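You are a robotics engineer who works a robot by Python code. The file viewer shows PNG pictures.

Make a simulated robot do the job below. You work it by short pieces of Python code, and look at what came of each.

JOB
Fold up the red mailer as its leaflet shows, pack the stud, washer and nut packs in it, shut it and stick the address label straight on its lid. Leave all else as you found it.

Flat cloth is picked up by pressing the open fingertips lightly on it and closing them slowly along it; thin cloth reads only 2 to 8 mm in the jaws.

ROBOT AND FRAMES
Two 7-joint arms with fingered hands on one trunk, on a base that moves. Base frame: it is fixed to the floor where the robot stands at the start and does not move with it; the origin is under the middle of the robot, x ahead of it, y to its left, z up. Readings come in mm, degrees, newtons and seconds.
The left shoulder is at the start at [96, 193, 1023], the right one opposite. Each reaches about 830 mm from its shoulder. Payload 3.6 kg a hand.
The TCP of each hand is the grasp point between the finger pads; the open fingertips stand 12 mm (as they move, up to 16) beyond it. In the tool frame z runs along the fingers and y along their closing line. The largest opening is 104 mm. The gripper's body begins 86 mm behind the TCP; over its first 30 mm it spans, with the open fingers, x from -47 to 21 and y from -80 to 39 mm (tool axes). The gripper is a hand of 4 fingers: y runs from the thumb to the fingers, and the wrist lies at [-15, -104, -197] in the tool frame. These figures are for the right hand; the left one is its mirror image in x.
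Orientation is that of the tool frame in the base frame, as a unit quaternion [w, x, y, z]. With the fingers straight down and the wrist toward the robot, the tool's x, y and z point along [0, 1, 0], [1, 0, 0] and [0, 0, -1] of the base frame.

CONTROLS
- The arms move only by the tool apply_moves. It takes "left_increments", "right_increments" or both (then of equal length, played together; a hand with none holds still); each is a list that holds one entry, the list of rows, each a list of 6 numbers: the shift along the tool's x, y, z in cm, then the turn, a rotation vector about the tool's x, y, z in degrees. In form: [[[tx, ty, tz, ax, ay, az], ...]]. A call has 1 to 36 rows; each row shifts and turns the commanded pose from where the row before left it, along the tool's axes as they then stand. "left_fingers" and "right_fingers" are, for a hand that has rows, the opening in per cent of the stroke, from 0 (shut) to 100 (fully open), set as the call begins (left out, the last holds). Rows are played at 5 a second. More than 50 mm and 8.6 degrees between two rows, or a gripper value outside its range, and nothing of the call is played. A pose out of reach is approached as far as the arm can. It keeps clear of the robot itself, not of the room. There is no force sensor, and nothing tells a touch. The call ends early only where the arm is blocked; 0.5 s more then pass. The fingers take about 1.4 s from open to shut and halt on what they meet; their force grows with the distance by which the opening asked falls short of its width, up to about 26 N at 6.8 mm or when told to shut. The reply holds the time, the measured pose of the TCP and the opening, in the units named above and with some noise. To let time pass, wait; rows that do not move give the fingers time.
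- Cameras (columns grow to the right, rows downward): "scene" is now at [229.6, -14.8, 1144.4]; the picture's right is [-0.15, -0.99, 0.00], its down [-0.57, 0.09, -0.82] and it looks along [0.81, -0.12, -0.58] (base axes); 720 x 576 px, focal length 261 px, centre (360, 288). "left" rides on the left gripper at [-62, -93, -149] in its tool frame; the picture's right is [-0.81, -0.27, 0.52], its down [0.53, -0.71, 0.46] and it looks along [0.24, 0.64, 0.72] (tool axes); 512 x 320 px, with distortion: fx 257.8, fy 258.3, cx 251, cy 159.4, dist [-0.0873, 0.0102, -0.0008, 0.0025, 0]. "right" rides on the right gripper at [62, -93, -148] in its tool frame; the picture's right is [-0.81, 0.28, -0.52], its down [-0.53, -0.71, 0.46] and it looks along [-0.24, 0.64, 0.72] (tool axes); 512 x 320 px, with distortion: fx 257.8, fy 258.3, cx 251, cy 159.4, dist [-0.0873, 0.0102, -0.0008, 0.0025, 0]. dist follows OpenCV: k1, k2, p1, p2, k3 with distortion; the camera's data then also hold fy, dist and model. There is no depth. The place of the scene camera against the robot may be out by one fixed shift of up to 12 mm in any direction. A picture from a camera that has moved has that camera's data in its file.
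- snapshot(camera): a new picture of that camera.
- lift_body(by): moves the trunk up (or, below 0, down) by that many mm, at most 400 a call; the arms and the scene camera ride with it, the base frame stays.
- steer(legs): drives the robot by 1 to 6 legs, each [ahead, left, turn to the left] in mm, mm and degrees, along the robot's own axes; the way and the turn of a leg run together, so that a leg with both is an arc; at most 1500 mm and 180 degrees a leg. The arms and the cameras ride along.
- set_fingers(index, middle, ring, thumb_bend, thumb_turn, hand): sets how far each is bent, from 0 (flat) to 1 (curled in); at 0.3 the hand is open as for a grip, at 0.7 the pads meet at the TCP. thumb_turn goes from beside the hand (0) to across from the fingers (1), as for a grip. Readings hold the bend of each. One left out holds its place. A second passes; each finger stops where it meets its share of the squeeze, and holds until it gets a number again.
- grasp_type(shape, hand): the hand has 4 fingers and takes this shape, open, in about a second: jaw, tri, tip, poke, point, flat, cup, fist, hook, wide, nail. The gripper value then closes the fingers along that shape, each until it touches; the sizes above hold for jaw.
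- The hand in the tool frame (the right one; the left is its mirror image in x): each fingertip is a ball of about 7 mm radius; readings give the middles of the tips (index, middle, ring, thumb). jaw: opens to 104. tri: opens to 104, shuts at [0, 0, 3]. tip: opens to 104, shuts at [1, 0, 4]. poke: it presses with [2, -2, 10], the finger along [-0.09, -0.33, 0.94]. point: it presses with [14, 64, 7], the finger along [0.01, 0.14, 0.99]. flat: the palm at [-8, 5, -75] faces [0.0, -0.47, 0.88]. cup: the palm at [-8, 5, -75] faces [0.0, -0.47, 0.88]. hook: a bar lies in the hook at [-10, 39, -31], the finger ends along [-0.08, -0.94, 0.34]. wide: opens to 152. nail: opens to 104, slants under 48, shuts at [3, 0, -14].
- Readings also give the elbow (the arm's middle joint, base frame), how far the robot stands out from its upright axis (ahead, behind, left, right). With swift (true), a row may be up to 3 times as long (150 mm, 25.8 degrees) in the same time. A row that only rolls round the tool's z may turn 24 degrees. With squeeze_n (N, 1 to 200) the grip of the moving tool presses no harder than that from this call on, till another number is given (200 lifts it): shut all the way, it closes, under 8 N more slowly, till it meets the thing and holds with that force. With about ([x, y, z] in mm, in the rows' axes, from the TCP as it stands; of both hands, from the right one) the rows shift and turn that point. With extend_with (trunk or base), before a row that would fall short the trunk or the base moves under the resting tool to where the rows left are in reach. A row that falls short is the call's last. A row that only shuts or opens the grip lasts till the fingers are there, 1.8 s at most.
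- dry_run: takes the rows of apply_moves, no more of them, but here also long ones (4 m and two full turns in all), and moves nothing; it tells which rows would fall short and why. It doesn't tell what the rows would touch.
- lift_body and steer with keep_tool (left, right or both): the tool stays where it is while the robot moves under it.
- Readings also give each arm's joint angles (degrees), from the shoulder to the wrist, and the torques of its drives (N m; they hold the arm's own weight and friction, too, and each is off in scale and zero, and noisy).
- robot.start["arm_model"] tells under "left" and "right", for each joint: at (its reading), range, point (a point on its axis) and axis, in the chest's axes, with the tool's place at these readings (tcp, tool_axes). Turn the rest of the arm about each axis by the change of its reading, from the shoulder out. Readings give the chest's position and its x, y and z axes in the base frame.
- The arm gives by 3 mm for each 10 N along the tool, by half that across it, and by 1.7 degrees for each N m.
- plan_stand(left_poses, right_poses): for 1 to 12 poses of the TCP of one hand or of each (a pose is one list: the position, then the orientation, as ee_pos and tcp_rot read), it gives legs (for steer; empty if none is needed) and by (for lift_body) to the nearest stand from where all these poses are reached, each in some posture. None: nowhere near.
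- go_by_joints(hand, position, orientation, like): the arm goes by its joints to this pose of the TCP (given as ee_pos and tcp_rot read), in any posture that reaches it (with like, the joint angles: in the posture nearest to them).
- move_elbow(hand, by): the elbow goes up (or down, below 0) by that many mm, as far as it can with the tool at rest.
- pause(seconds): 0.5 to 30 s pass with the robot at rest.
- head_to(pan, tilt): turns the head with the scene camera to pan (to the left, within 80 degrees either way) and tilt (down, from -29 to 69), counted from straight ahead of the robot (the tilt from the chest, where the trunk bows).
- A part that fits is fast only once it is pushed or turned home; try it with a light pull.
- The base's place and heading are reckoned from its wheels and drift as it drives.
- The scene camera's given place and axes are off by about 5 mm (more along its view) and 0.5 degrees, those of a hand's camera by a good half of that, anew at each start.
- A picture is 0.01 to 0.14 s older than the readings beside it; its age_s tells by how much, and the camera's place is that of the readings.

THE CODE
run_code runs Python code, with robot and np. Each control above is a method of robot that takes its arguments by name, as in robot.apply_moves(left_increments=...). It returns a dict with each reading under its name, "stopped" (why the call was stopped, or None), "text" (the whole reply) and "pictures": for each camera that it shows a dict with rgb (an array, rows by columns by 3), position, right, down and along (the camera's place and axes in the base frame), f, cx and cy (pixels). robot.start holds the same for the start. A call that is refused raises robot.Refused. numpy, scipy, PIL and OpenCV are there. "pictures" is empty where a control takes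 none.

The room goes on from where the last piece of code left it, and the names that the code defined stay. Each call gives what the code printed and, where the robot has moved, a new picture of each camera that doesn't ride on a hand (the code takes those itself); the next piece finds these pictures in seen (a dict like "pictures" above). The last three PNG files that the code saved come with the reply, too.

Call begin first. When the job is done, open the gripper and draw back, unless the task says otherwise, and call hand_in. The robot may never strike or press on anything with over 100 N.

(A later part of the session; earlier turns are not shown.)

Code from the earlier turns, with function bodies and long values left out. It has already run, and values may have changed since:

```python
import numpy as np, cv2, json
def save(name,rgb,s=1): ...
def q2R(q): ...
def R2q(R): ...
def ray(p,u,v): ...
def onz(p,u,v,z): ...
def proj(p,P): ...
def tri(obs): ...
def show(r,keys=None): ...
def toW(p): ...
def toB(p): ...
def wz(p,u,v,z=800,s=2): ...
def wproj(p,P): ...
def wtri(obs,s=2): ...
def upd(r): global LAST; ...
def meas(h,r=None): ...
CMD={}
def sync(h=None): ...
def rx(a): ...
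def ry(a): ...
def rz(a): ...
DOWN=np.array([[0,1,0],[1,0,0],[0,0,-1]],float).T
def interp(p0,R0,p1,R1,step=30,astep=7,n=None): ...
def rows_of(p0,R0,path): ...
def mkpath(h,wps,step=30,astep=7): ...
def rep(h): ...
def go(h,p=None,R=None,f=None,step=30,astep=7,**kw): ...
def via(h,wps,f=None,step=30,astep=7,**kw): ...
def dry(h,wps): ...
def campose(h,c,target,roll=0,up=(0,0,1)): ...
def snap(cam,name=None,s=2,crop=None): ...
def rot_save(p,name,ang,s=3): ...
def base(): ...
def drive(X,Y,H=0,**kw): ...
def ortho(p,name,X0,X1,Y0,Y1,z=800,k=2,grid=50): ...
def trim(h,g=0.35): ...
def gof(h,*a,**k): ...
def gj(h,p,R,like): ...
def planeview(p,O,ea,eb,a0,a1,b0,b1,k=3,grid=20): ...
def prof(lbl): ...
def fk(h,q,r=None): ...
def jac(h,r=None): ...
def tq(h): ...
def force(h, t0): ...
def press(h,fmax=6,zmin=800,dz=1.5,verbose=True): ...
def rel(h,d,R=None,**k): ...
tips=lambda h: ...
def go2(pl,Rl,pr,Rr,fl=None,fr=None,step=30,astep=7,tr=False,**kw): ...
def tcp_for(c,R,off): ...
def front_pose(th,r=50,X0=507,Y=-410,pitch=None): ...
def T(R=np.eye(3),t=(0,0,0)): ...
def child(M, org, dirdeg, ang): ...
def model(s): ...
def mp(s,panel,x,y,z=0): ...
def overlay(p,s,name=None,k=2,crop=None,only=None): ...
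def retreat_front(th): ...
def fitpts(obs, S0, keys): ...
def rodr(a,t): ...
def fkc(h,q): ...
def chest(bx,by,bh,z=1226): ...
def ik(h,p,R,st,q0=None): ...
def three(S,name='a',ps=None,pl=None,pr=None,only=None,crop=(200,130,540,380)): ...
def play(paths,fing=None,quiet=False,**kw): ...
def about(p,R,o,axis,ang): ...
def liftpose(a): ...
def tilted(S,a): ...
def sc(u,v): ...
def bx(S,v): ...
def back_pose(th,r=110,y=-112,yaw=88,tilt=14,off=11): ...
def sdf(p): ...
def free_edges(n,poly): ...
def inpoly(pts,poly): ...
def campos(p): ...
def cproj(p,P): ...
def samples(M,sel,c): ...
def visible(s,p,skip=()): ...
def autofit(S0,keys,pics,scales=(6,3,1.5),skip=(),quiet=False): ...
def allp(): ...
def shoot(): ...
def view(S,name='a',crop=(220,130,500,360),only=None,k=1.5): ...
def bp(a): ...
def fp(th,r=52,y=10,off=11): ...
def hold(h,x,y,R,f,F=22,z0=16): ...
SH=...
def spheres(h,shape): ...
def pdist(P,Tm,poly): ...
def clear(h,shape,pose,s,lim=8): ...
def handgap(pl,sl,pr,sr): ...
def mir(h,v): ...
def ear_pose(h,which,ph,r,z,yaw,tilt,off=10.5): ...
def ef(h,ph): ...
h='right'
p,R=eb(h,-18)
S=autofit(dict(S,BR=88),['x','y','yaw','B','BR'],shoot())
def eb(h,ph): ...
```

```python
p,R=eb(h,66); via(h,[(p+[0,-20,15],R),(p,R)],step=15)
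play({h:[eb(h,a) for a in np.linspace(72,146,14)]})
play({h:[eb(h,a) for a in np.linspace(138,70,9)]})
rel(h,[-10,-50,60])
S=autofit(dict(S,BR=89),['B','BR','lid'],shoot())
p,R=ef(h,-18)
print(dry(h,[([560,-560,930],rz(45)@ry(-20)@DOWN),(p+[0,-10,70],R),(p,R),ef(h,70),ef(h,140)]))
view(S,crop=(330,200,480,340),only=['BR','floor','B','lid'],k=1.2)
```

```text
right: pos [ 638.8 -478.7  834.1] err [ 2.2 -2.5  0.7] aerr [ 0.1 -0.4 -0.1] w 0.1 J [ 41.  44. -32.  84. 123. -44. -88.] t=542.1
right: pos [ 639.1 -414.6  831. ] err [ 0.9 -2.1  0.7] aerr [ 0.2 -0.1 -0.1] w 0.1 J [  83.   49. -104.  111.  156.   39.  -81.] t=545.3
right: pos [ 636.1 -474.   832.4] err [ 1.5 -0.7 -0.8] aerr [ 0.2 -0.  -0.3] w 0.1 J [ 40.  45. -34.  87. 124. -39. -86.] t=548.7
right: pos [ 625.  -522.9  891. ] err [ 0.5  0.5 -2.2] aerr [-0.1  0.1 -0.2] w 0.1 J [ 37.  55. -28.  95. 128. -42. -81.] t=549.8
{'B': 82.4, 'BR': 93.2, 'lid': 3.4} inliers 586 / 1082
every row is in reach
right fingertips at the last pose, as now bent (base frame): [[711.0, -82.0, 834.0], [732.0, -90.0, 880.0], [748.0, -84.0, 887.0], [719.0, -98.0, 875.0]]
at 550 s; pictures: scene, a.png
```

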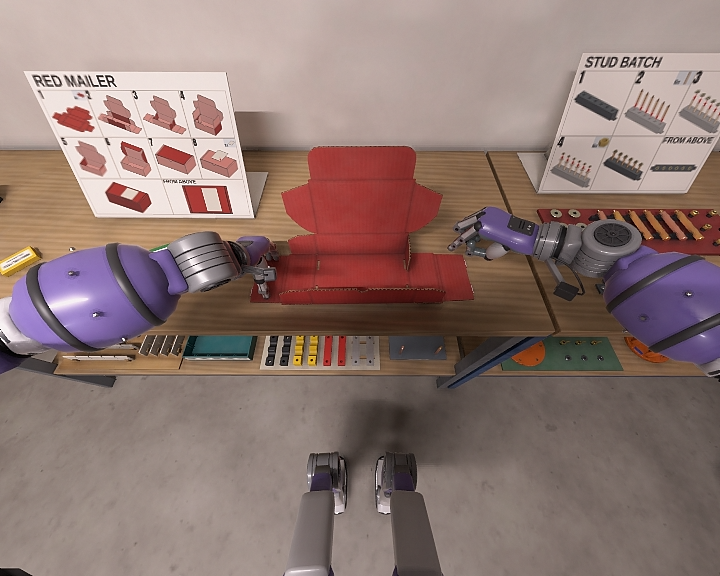

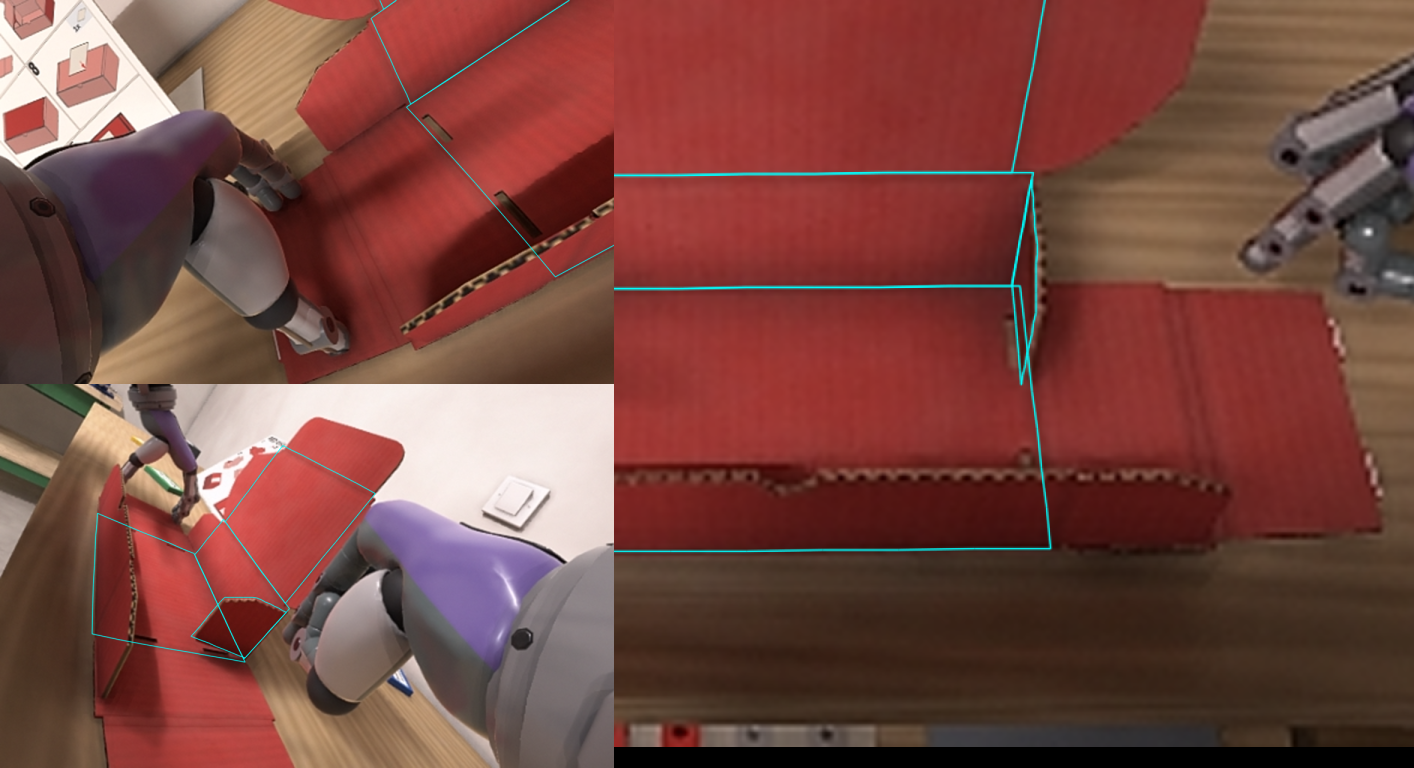

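```python
def ef(h,ph): return ear_pose(h,'F',ph,48,np.interp(ph,[0,135],[30,28]),np.interp(ph,[0,140],[30,100]),np.interp(ph,[0,90,135],[20,22,24]))
print([clear(h,'poke',ef(h,ph),dict(S,FR=ph-4),6) for ph in (30,90,120,146)])
p,R=ef(h,-18)
via(h,[([560,-560,930],rz(45)@ry(-20)@DOWN),(p+[0,-10,70],R),(p,R)]); trim(h)
play({h:[ef(h,a) for a in np.linspace(-12,143,28)]})
play({h:[ef(h,a) for a in np.linspace(136,70,9)]})
rel(h,[10,-50,70])
S=autofit(dict(S,FR=89,F=84),['x','y','yaw','B','BR','F','FR'],shoot())
view(S,crop=(330,200,480,340),only=['BR','floor','B','F','FR'],k=1.2)
```

```text
[{'FR': 'i3:-4'}, {'FR': 'i3:-3'}, {'FR': 'i3:-3', 'BR': 'r2:2'}, {'FR': 'i3:-3'}]
right: pos [ 518.6 -492.7  835.7] err [ 1.9 -3.2  1.1] aerr [ 0.  -0.2 -0.3] w 0.1 J [ 15.  62. -34. 131.   3. -31.  45.] t=553.1
right: pos [ 583.1 -413.7  831.7] err [ 0.8  0.4 -0.7] aerr [-0.1 -0.1 -0.1] w 0.1 J [ 110.   34. -137.   79.    9.   48.   50.] t=559.8
right: pos [ 582.8 -471.7  832.9] err [-2.2  1.6 -0.6] aerr [-0.1 -0.   0.1] w 0.1 J [ 102.   60. -122.  103.    8.   13.   55.] t=562.2
right: pos [ 593.9 -522.4  902.5] err [-1.1  0.9 -1. ] aerr [-0.1  0.1  0.2] w 0.1 J [ 124.   66. -135.  106.   -3.   21.   72.] t=563.3
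{'x': 609.2, 'y': -339.4, 'yaw': 0.6, 'B': 82.7, 'BR': 92.6, 'F': 84.1, 'FR': 95.8} inliers 573 / 1097
at 563 s; pictures: scene, a.png
```

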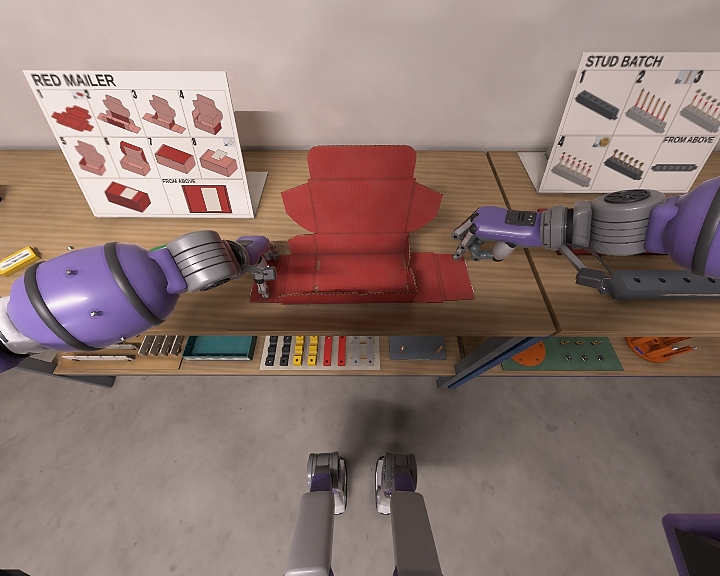

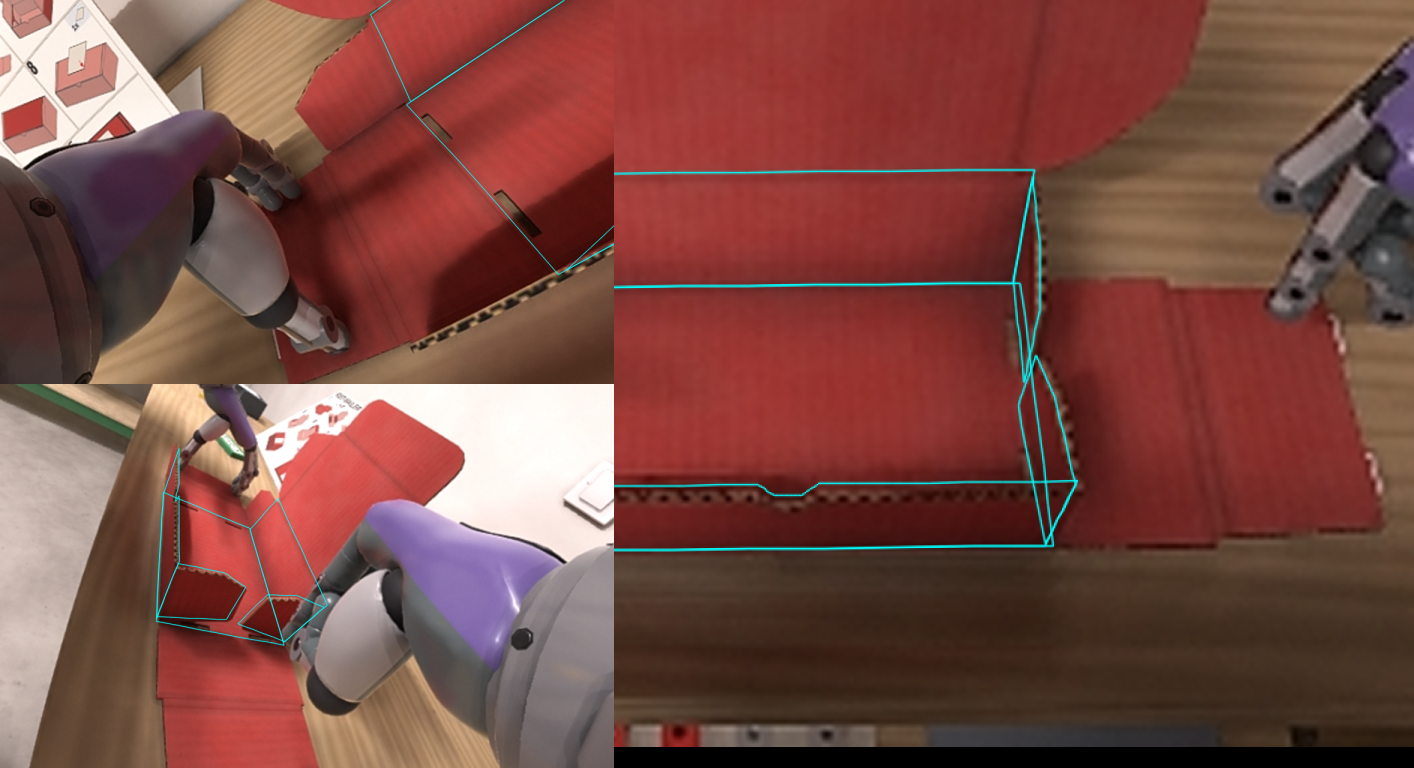

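```python
S.update(x=608.7,y=-339)
gof('right',[600,-570,960],rz(30)@DOWN)
upd(robot.grasp_type(shape='jaw',hand='right'))
gj('right',[600,-560,950],DOWN,[70,60,-60,125,40,-72,58])
rel('left',[0,0,110]); trim('left')
hold('right',0,-208,rz(S['yaw'])@DOWN,82,F=20)
upd(robot.grasp_type(shape='poke',hand='left'))
h='left'
gof(h,[610,-80,950],rz(-40)@ry(-15)@DOWN)
S=autofit(S,['x','y','yaw','B','F'],shoot())
p,R=eb(h,-22); print(clear(h,'poke',(p,R),S,15))
print(dry(h,[(p+[-30,70,70],R),(p+[0,45,8],R),(p,R)]))
```

```text
right: pos [ 600.3 -570.7  958.8] err [ 0.3 -0.7 -1.2] aerr [ 0.  -0.2 -0.3] w 0.1 J [  41.   30.    2.  122. -132.   98.  173.] t=567.4
None
right: pos [ 600.3 -559.7  949.5] err [ 0.3  0.3 -0.5] aerr [0.1 0.2 0. ] w 96.0 J [ 69.  64. -54. 129.  42. -77.  59.] t=573.5
left: pos [ 608.6 -130.8  911.6] err [ 2.6 -0.3 -0.7] aerr [-0.1  0.   0.2] w 84.3 J [ 70.  61. -61. 125.  35. -74.  63.] t=574.9
right: pos [ 612.5 -547.1  813.7] err [ 1.3 -0.3 11.3] aerr [ 0.1 -0.8 -0.3] w 83.4 J [ 57.  56. -62. 114.  22. -62.  63.] t=582.0
left: pos [609.7 -78.5 951.1] err [-0.3  1.5  1.1] aerr [-0.2  0.1  0.1] w 0.0 J [ 69.  82. -62. 116.  90. -27. -14.] t=586.1
{'x': 609.8, 'y': -338.2, 'yaw': 0.7, 'B': 82.8, 'F': 81.7} inliers 680 / 1046
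{'BL': 'i2:5', 'DL': 'palm:11'}
every row is in reach
left fingertips at the last pose, as now bent (base frame): [[706.0, 175.0, 832.0], [692.0, 209.0, 868.0], [700.0, 224.0, 873.0], [683.0, 196.0, 864.0]]
at 586 s; pictures: scene
```

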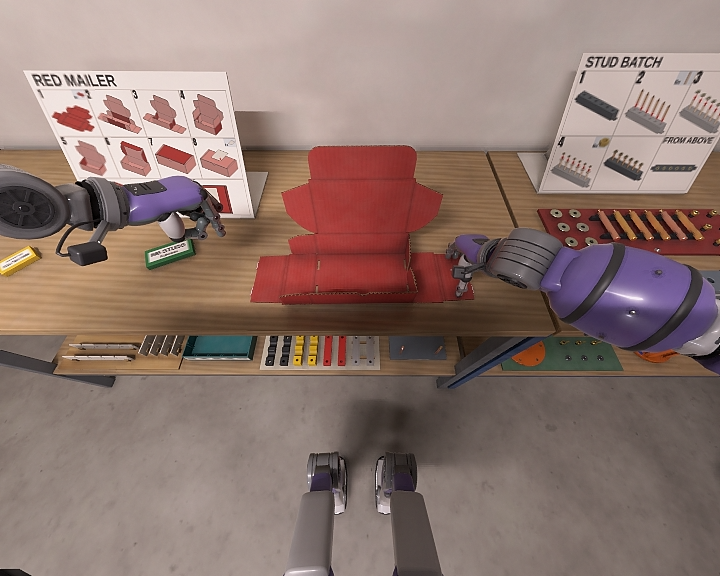

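```python
S.update(x=609,y=-338.5,yaw=0.5)
p,R=eb(h,-24)
via(h,[(p+[-30,70,70],R),(p+[0,45,8],R)]); trim(h); go(h,p,R,step=10)
play({h:[eb(h,a) for a in np.linspace(-16,145,28)]})
play({h:[eb(h,a) for a in np.linspace(138,70,9)]})
rel(h,[-10,50,60])
S=autofit(dict(S,BL=91),['B','BL'],shoot())
p,R=ef(h,-22)
via(h,[([560,-116,930],rz(-45)@ry(-20)@DOWN),(p+[0,10,70],R),(p,R)]); trim(h)
play({h:[ef(h,a) for a in np.linspace(-14,140,28)]})
play({h:[ef(h,a) for a in np.linspace(134,70,9)]})
rel(h,[10,50,70])
S=autofit(dict(S,FL=92),['x','y','yaw','B','BL','F','FL'],shoot())
view(S,crop=(230,200,480,340),only=['BR','BL','floor','B','F','FR','FL'],k=1.2)
```

```text
left: pos [ 703.5 -145.1  840.8] err [-1.2 -0.3 -0.8] aerr [-0.2 -0.2  0.2] w 0.0 J [  75.   29.  -51.   25.  136.  -84. -112.] t=588.7
left: pos [ 702.7 -191.4  832.1] err [-2.  -1.5 -1.5] aerr [-0.  -0.1  0.2] w 0.0 J [  72.   30.  -54.   36.  139.  -74. -109.] t=590.2
left: pos [ 635.5 -266.7  832.1] err [-1.4 -2.9  1.8] aerr [-0.2 -0.1  0. ] w 0.0 J [ 72.  50. -91. 112. 160.  39. -92.] t=596.1
left: pos [ 632.7 -202.7  834.1] err [-0.2  0.8  0.9] aerr [ 0.1  0.2 -0. ] w 0.0 J [ 42.  49. -40.  89. 130. -34. -89.] t=598.6
left: pos [ 622.6 -153.8  896.6] err [-0.3 -0.2  3.4] aerr [0.  0.1 0.2] w 0.0 J [ 40.  59. -34.  96. 134. -37. -84.] t=599.7
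{'B': 82.3, 'BL': 96.5} inliers 623 / 1039
left: pos [ 512.6 -190.5  833.6] err [ 0.6  0.6 -1. ] aerr [ 0.2 -0.3  0. ] w 0.0 J [ 20.  63. -42. 131.  -5. -33.  54.] t=603.1
left: pos [ 582.4 -261.4  833.7] err [-0.9  0.2  1.3] aerr [-0.3  0.  -0.1] w 0.0 J [ 110.   36. -135.   79.    8.   48.   51.] t=610.0
left: pos [ 582.5 -205.   834.8] err [-0.9 -0.6  1.3] aerr [ 0.1 -0.  -0. ] w 0.0 J [ 100.   60. -120.  104.    9.   12.   54.] t=612.3
left: pos [ 593.1 -154.3  904.7] err [-0.3  0.1  1.2] aerr [ 0.  -0.  -0.1] w 0.0 J [ 122.   67. -134.  106.   -3.   21.   72.] t=613.4
{'x': 609.6, 'y': -339.6, 'yaw': 1.0, 'B': 83.0, 'BL': 93.6, 'F': 83.7, 'FL': 96.4} inliers 643 / 1047
at 613 s; pictures: scene, a.png
```

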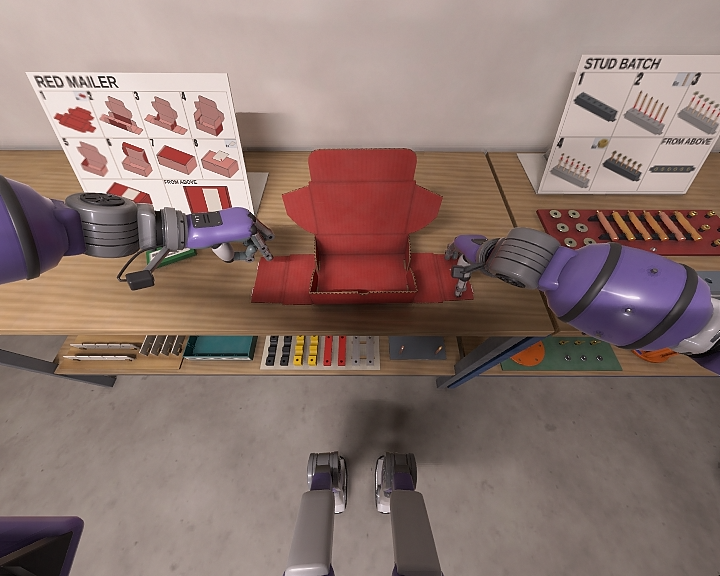

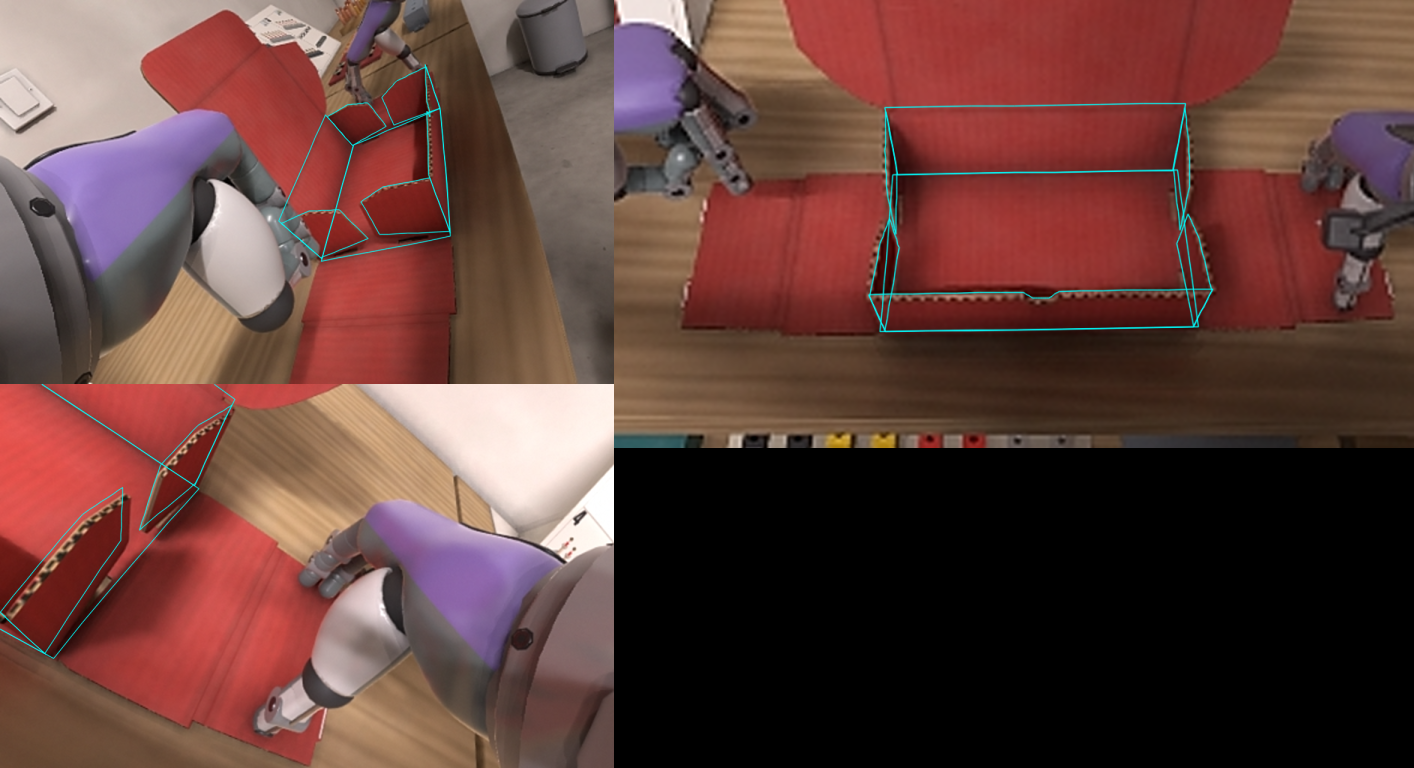

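```python
S.update(x=609,y=-339,yaw=0.7,F=83,B=83)
rel('left',[0,40,50])
gj('left',[590,-130,970],rz(-30)@DOWN,[72,65,-55,125,65,-65,22])
upd(robot.grasp_type(shape='jaw',hand='left'))
rel('right',[0,0,110]); trim('right')
gof('right',[590,-660,930],rz(60)@ry(-10)@DOWN)
upd(robot.grasp_type(shape='flat',hand='right')); upd(robot.pause(seconds=0.7)); print(LAST['right_fingertips'])
SH['flat']=dict(i=[(12,66,-55),(12,85,-37),(12,95,-24)],m=[(-10,74,-55),(-11,95,-35),(-11,104,-18)],r=[(-31,69,-57),(-32,88,-38),(-32,97,-24)],t=[(25,-5,-80),(36,30,-60),(42,55,-47)])
FT=np.array([-11,104,-18.])
def sidept(h,a,s,r,x=0,off=10.5):
    n='R' if h=='right' else 'L'; t=dict(S); t.update({n:a,n+'1':s/2,n+'2':s/2}); return mp(t,n+'2',r,x if h=='right' else -x,-off),t
def flatpose(h,a,s,r=42,tilt=10,yaw=80,x=-5):
    c,t=sidept(h,a,s,r,x); R=rz(S['yaw']+(yaw if h=='right' else -yaw))@ry(-tilt)@DOWN
    return tcp_for(c,R,mir(h,FT)),R
h='right'
for a,s,tl_ in [(12,0,10),(40,5,10),(70,8,10),(90,10,8),(90,50,4),(90,80,0),(90,110,-3)]:
    po=flatpose(h,a,s,tilt=tl_); print(a,s,clear(h,'flat',po,sidept(h,a,s,0)[1]),ik(h,*po,base()),handgap((bx(S,[-5,35,12]),rz(-90)@DOWN),0,po,'flat'))
print(clear('left',30,(bx(S,[-8,30,12]),ry(-5)@rz(-90)@DOWN),S,15))
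```

```text
left: pos [ 591.8 -116.5  953.7] err [-1.6 -2.1  0.2] aerr [-0.1  0.2 -0.1] w 0.0 J [ 131.   75. -133.  107.  -21.   30.   91.] t=614.7
None
left: pos [ 589.5 -130.2  968.8] err [-0.5 -0.2 -1.2] aerr [ 0.  -0.1 -0. ] w 0.0 J [ 70.  70. -51. 126.  63. -62.  24.] t=617.5
right: pos [ 613.2 -546.1  912.2] err [ 2.   0.7 -0.2] aerr [0.1 0.  0.1] w 85.6 J [ 67.  60. -57. 125.  36. -74.  60.] t=620.5
right: pos [ 588.3 -660.6  931. ] err [-1.7 -0.6  1. ] aerr [-0.2 -0.2  0.1] w 85.6 J [ 62.  81. -52.  98. 123. -49. -64.] t=622.8
[[12.7, 96.5, -24.1], [-10.9, 105.2, -18.7], [-32.3, 97.8, -23.6], [41.0, 57.3, -47.6]]
12 0 {'R2': 'i3:-8'} (array([  62.,   61.,  -63.,   69.,  128.,  -62., -101.]), 0.0) ('m1', 'm3', 211)
40 5 {'R2': 'm2:-3'} (array([ 65.,  66., -62.,  82., 125., -61., -90.]), 0.0) ('palm', 'm3', 186)
70 8 {'R2': 'm3:0'} (array([ 67.,  67., -60.,  94., 119., -58., -77.]), 0.0) ('palm', 'm3', 137)
90 10 {'R2': 'm3:0'} (array([ 68.,  65., -59., 100., 110., -56., -64.]), 0.0) ('palm', 'm3', 98)
90 50 {'R2': 'm3:-0'} (array([ 69.,  61., -59., 104., 100., -58., -53.]), 0.0) ('palm', 'm3', 66)
90 80 {'R2': 'm3:-0'} (array([ 69.,  57., -60., 105.,  92., -60., -47.]), 0.0) ('palm', 'm3', 49)
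90 110 {'R2': 'm3:0'} (array([ 68.,  54., -60., 104.,  87., -61., -44.]), 0.0) ('m1', 'm3', 46)
{'floor': 'i3:-0', 'table': 'i3:2'}
at 624 s; pictures: scene
```

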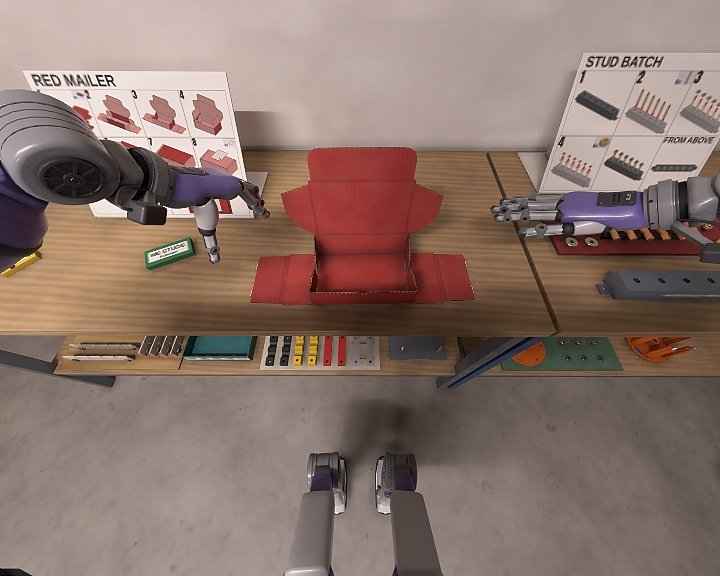

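```python
def tipbox(hh,ang=21,y=25):
    g=mp(S,'F',46,-y if hh=='left' else y,-1.5); Rp=rz(S['yaw']+(-5 if hh=='left' else 5))@ry(-10)@DOWN
    gof(hh,g+[0,0,55],Rp,f=36); gof(hh,g+[0,0,1],step=15); go(hh,f=0,squeeze_n=10)
    P0,R0=CMD[hh]; o=bx(S,[66.5,0,-2.5]); ay=rz(S['yaw'])@[0,1,0]
    lp=lambda a:(about(P0,R0,o,ay,a)[0],about(P0,R0,o,ay,a*0.45)[1])
    play({hh:[lp(a) for a in np.linspace(2,ang,9)]}); return lp
lp=tipbox('left')
RF=rz(S['yaw']+80)@ry(-10)@DOWN
gof(h,tcp_for(bx(S,[-30,-275,45]),RF,FT),RF); gof(h,tcp_for(bx(S,[-30,-268,9]),RF,FT),RF,step=12)
shoot(); view(None,crop=(280,180,540,340),k=1.2)
```

```text
left: pos [ 533.1 -316.4  904.2] err [-2.  -1.5  1.2] aerr [0.1 0.1 0. ] w 36.3 J [  59.   29.  -70.  135.   -1. -101.   70.] t=626.6
left: pos [ 537.5 -315.7  848.1] err [ 2.4 -0.8 -0.9] aerr [0.1 0.1 0. ] w 36.3 J [ 55.  31. -74. 128.  -6. -91.  73.] t=627.8
left: pos [ 537.  -315.5  848.1] err [ 1.1 -0.3 -0.6] aerr [ 0.1  0.2 -0.1] w 0.1 J [ 55.  31. -74. 128.  -6. -91.  73.] t=629.9
left: pos [ 563.3 -313.9  895.5] err [0.6 1.  0.2] aerr [-0.1 -0.3 -0.2] w 0.1 J [ 63.  28. -64. 126.  15. -98.  66.] t=632.1
right: pos [ 557.6 -709.3  813.1] err [2.2 1.3 1.4] aerr [-0.   0.2  0.1] w 0.0 J [  58.   68.  -56.   70.  129.  -69. -103.] t=634.4
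right: pos [ 553.2 -703.5  776. ] err [-2.2  0.1  0.3] aerr [-0.   0.2  0.1] w 0.0 J [  56.   64.  -56.   65.  129.  -68. -106.] t=635.6
at 636 s; pictures: scene, a.png
```

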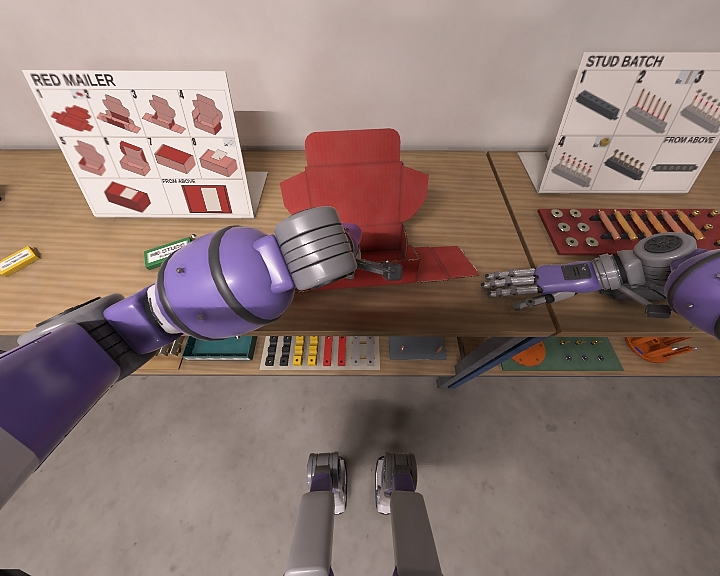

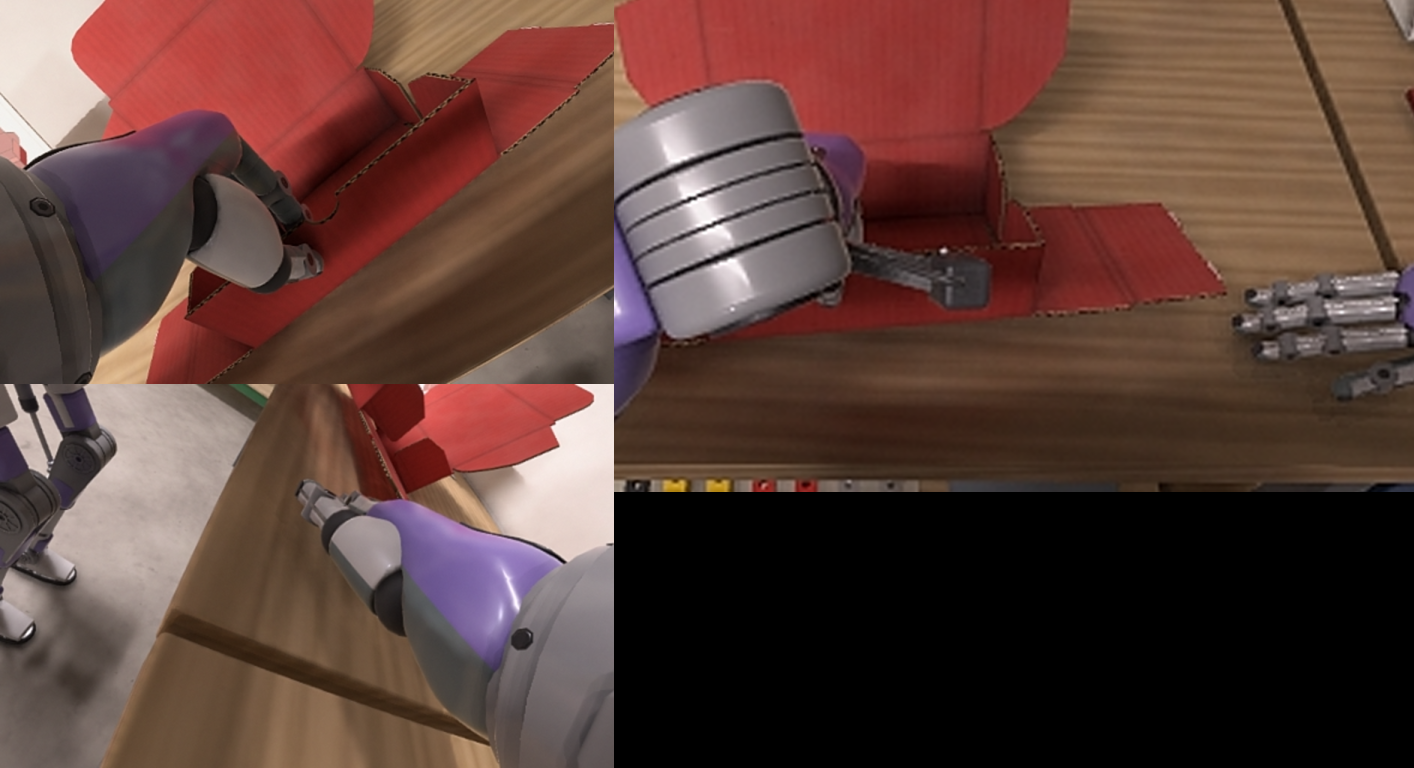

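```python
St=dict(S,x=616,y=-335,z=826,pitch=21,yaw=6)
St=autofit(St,['x','y','z','yaw','pitch','B','F'],allp(),scales=(12,6,3,1.5))
for xx in (-61,-30,0,61): print(xx,mp(St,'R2',63,xx,-3))
print(tips('right'))
view(St,crop=(280,180,540,340),k=1)
```

```text
{'x': 621.8, 'y': -336.5, 'z': 823.6, 'yaw': 5.3, 'pitch': 21.8, 'B': 83.5, 'F': 79.4} inliers 460 / 997
-61 [ 586.8 -584.8  843.5]
-30 [ 615.5 -582.1  832. ]
0 [ 643.2 -579.6  820.8]
61 [ 699.6 -574.3  798.2]
[[ 557.8 -611.9  815.8]
 [ 581.6 -606.2  812.4]
 [ 601.4 -617.7  816. ]
 [ 521.2 -650.4  831.8]]
at 636 s; pictures: a.png
```

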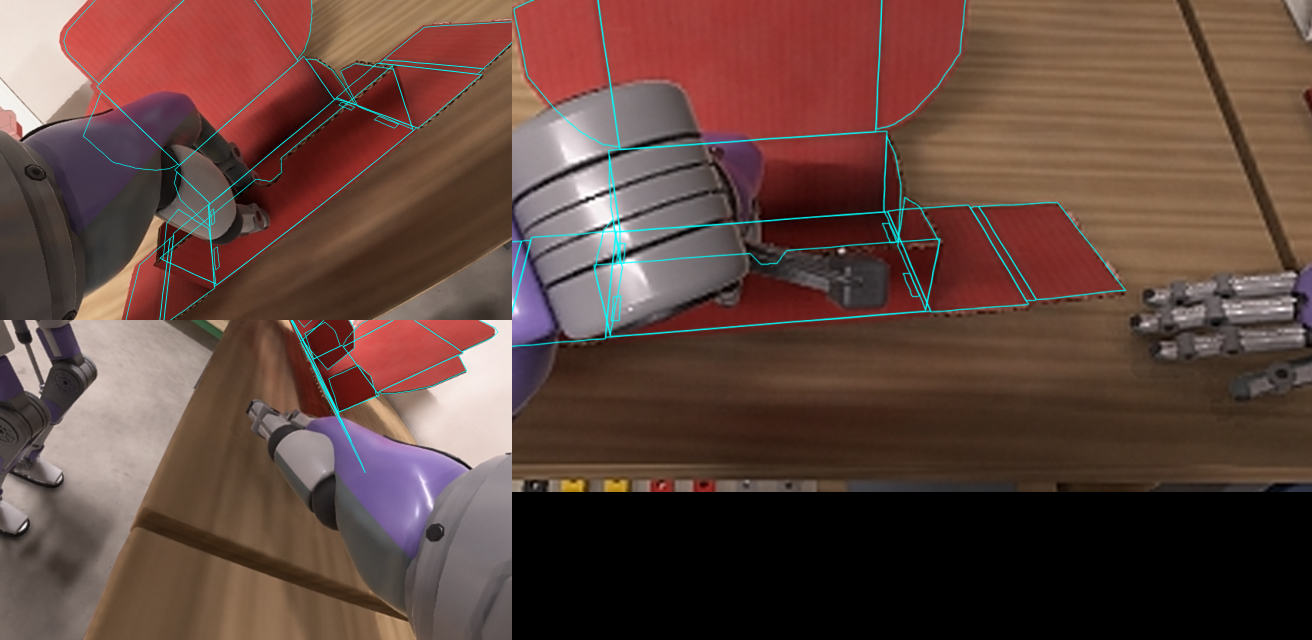

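```python
go(h,tcp_for([594,-558,811],RF,FT),RF,step=8)
play({'left':[lp(a) for a in np.linspace(19,1,9)]})
go('left',f=36); rel('left',[0,0,60])
RI=rz(3)@ry(-6)@rz(-90)@DOWN
gof('left',[590,-300,930],rz(-45)@ry(-8)@DOWN,f=30); gof('left',[600,-305,905],RI)
S=autofit(dict(S,x=612,y=-337,yaw=4,roll=0,R=10),['x','y','yaw','R','B','F','roll'],shoot(),scales=(10,5,2)); view(S,crop=(230,180,540,340),k=1.2)
```

```text
right: pos [ 565.9 -655.2  774. ] err [-1.2 -1.  -1.2] aerr [-0.1  0.3  0.1] w 0.0 J [  58.   62.  -59.   72.  126.  -61. -100.] t=637.4
left: pos [ 538.1 -313.7  851.2] err [1.3 1.5 0.1] aerr [-0.3  0.2  0.1] w 0.1 J [ 55.  31. -73. 129.  -5. -92.  73.] t=639.7
left: pos [ 538.  -314.2  851.6] err [1.2 1.  0.5] aerr [-0.3  0.2 -0.1] w 37.2 J [ 55.  31. -73. 129.  -5. -92.  73.] t=641.2
left: pos [ 535.5 -313.8  911.9] err [-1.4  1.4  0.8] aerr [-0.4  0.  -0.1] w 37.8 J [  60.   29.  -69.  136.    2. -102.   69.] t=642.0
left: pos [ 589.7 -300.   929.7] err [-0.3 -0.  -0.3] aerr [ 0.1 -0.2  0. ] w 30.4 J [ 73.  46. -64. 125.  44. -59.  28.] t=643.8
left: pos [ 599.5 -303.8  904.6] err [-0.5  1.2 -0.4] aerr [-0.2 -0.  -0.2] w 30.4 J [ 84.  41. -73. 105.  82. -58. -33.] t=645.5
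{'x': 613.1, 'y': -332.6, 'yaw': 5.8, 'R': 12.0, 'B': 80.1, 'F': 87.5, 'roll': -1.3} inliers 525 / 958
at 646 s; pictures: scene, a.png
```

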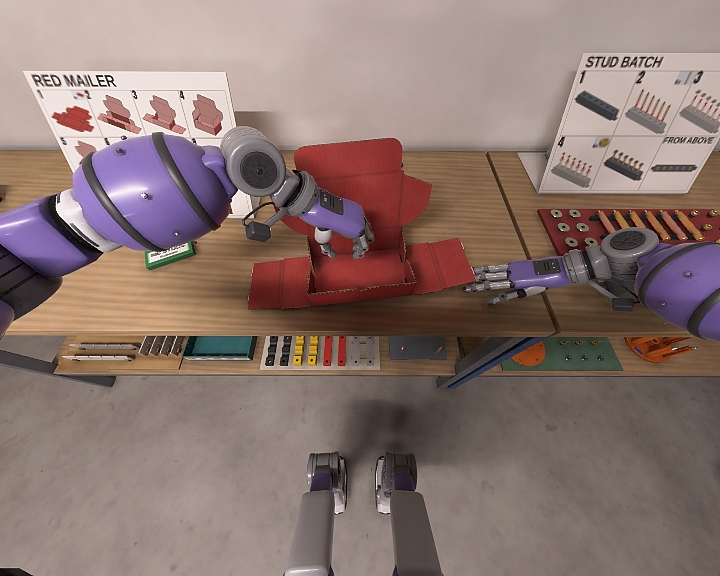

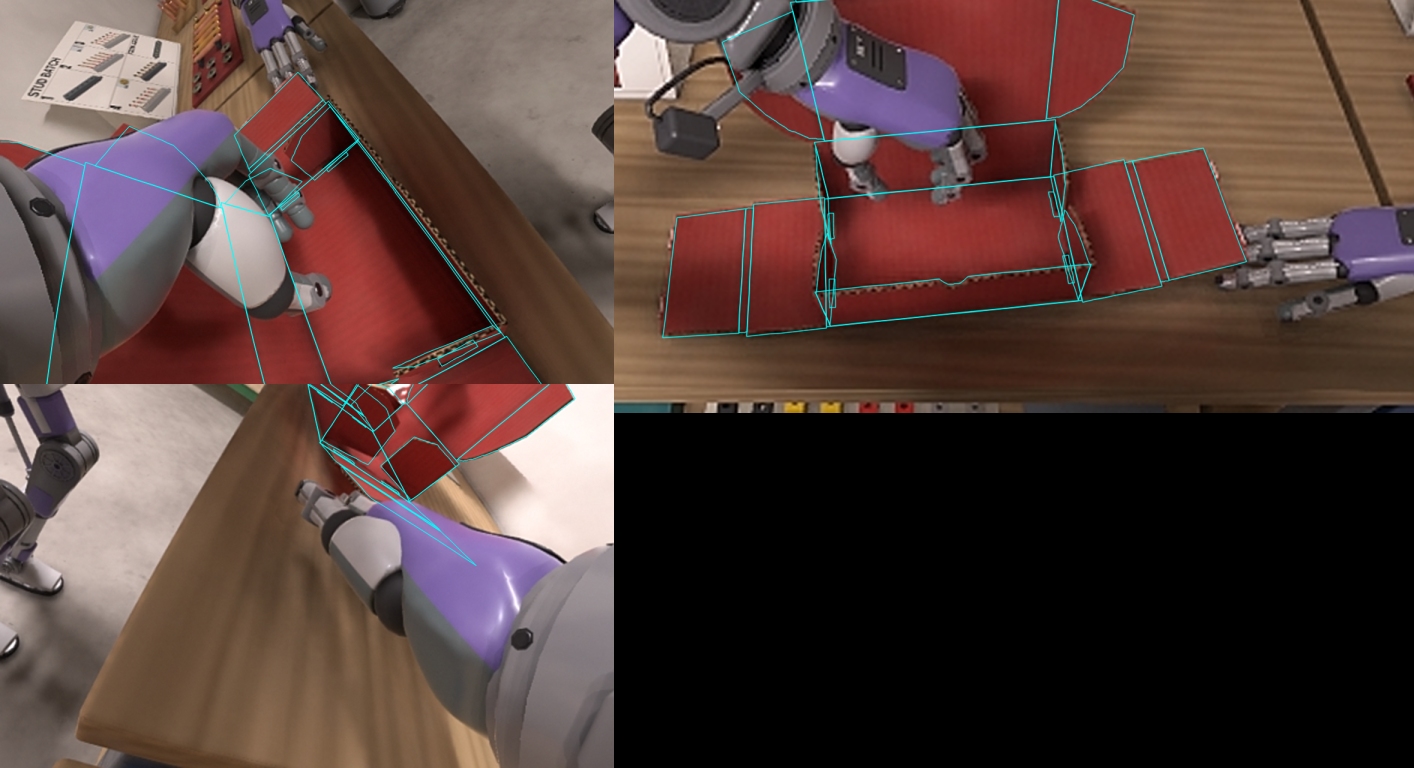

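```python
RI=rz(S['yaw'])@ry(-5)@rz(-90)@DOWN
gof('left',bx(S,[-8,28,45]),RI,step=15); go('left',bx(S,[-8,28,18]),step=6); press('left',18,798,2)
S=autofit(dict(S,roll=0,R=12,F=82),['x','y','yaw','R','B','F'],shoot())
print(tips('right')[1],sidept(h,S['R'],0,42,-40)[0])
P=[flatpose(h,a,np.interp(a,[12,90],[0,8]),r=np.interp(a,[15,60],[42,38]),x=np.interp(a,[15,60],[-42,-5]),off=None) if False else flatpose(h,a,np.interp(a,[12,90],[0,8]),r=np.interp(a,[15,60],[42,38]),x=np.interp(a,[15,60],[-42,-5])) for a in np.linspace(15,88,19)]
play({h:P})
S=autofit(dict(S,R=86,R1=5,R2=5),['x','y','yaw','R','R2','B','F'],shoot()); view(S,crop=(280,160,500,330),k=1.2)
```

```text
left: pos [ 604.8 -306.3  847.1] err [ 2.5 -0.7 -0.4] aerr [-0.2 -0.1  0.2] w 30.4 J [ 79.  39. -74.  99.  77. -52. -34.] t=646.7
left: pos [ 601.1 -305.   820.3] err [-1.2  0.5 -0.2] aerr [-0.1 -0.1  0.1] w 30.4 J [ 77.  38. -77.  97.  77. -49. -36.] t=648.1
left press [(818.5, 819.7, -0.7), (816.5, 817.1, -0.7), (814.5, 816.5, -0.4), (812.5, 816.4, -2.1), (810.5, 815.4, -6.4), (808.5, 815.6, -9.2), (806.5, 815.9, -17.3), (804.5, 815.2, -18.5)] [[-5.8, 21.8, 2.8], [11.2, 22.4, 3.8], [26.6, 22.9, 0.0], [0.2, -24.6, 1.8]]
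{'x': 611.4, 'y': -333.2, 'yaw': 5.9, 'R': 14.1, 'B': 82.9, 'F': 83.2} inliers 520 / 925
[ 593.1 -556.   811.8] [ 594.4 -558.2  820.3]
right: pos [ 598.2 -547.5  878. ] err [-2.1  0.5 -0.5] aerr [-0.1  0.1 -0.4] w 0.0 J [ 71.  60. -61.  90. 115. -62. -74.] t=658.2
{'x': 613.3, 'y': -333.3, 'yaw': 6.0, 'R': 85.6, 'R2': 10.7, 'B': 83.2, 'F': 84.4} inliers 515 / 983
at 658 s; pictures: scene, a.png
```

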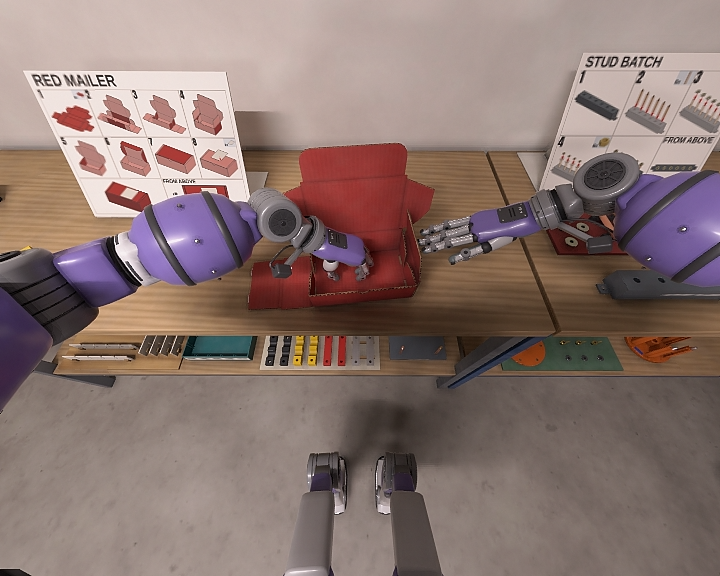

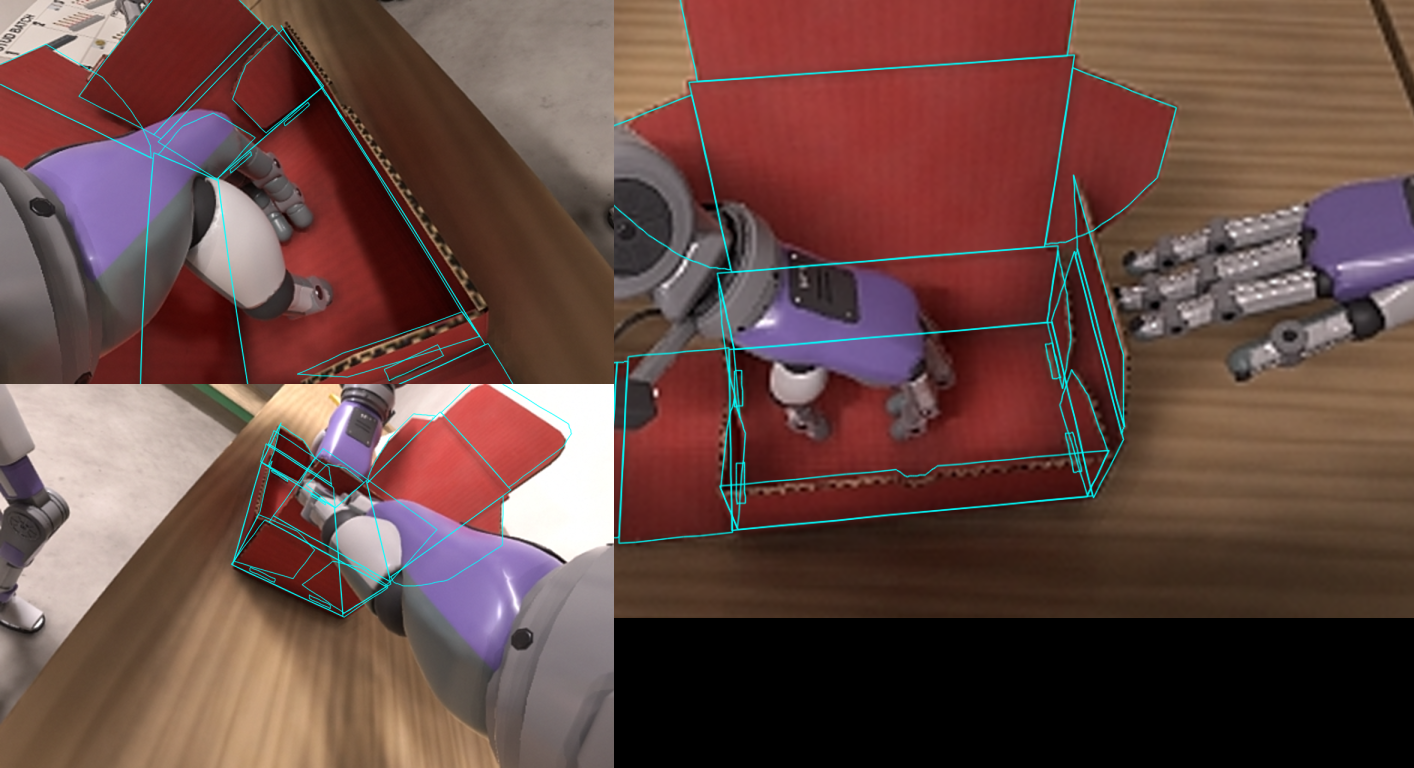

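```python
S.update(x=612.5,F=82)
P=[flatpose(h,90,s,r=42,tilt=np.interp(s,[10,110],[9,-3]),x=-3) for s in np.linspace(12,108,17)]
t0=tq(h)
play({h:P}); print(force(h,t0))
S=autofit(dict(S,R=90,R1=60,R2=45),['x','y','yaw','R','R1','R2'],shoot()); view(S,crop=(320,200,470,330),k=1.5,only=['R','R1','R2','floor'])
```

```text
right: pos [ 597.3 -498.7  854.9] err [-0.1 -2.5 -1.8] aerr [ 0.4 -0.2 -0.2] w 0.0 J [ 78.  52. -70.  96.  95. -60. -54.] t=662.1
[ 1.4  0.6 -1.6]
{'x': 614.3, 'y': -333.4, 'yaw': 6.3, 'R': 93.7, 'R1': 36.3, 'R2': 62.8} inliers 439 / 929
at 662 s; pictures: scene, a.png
```

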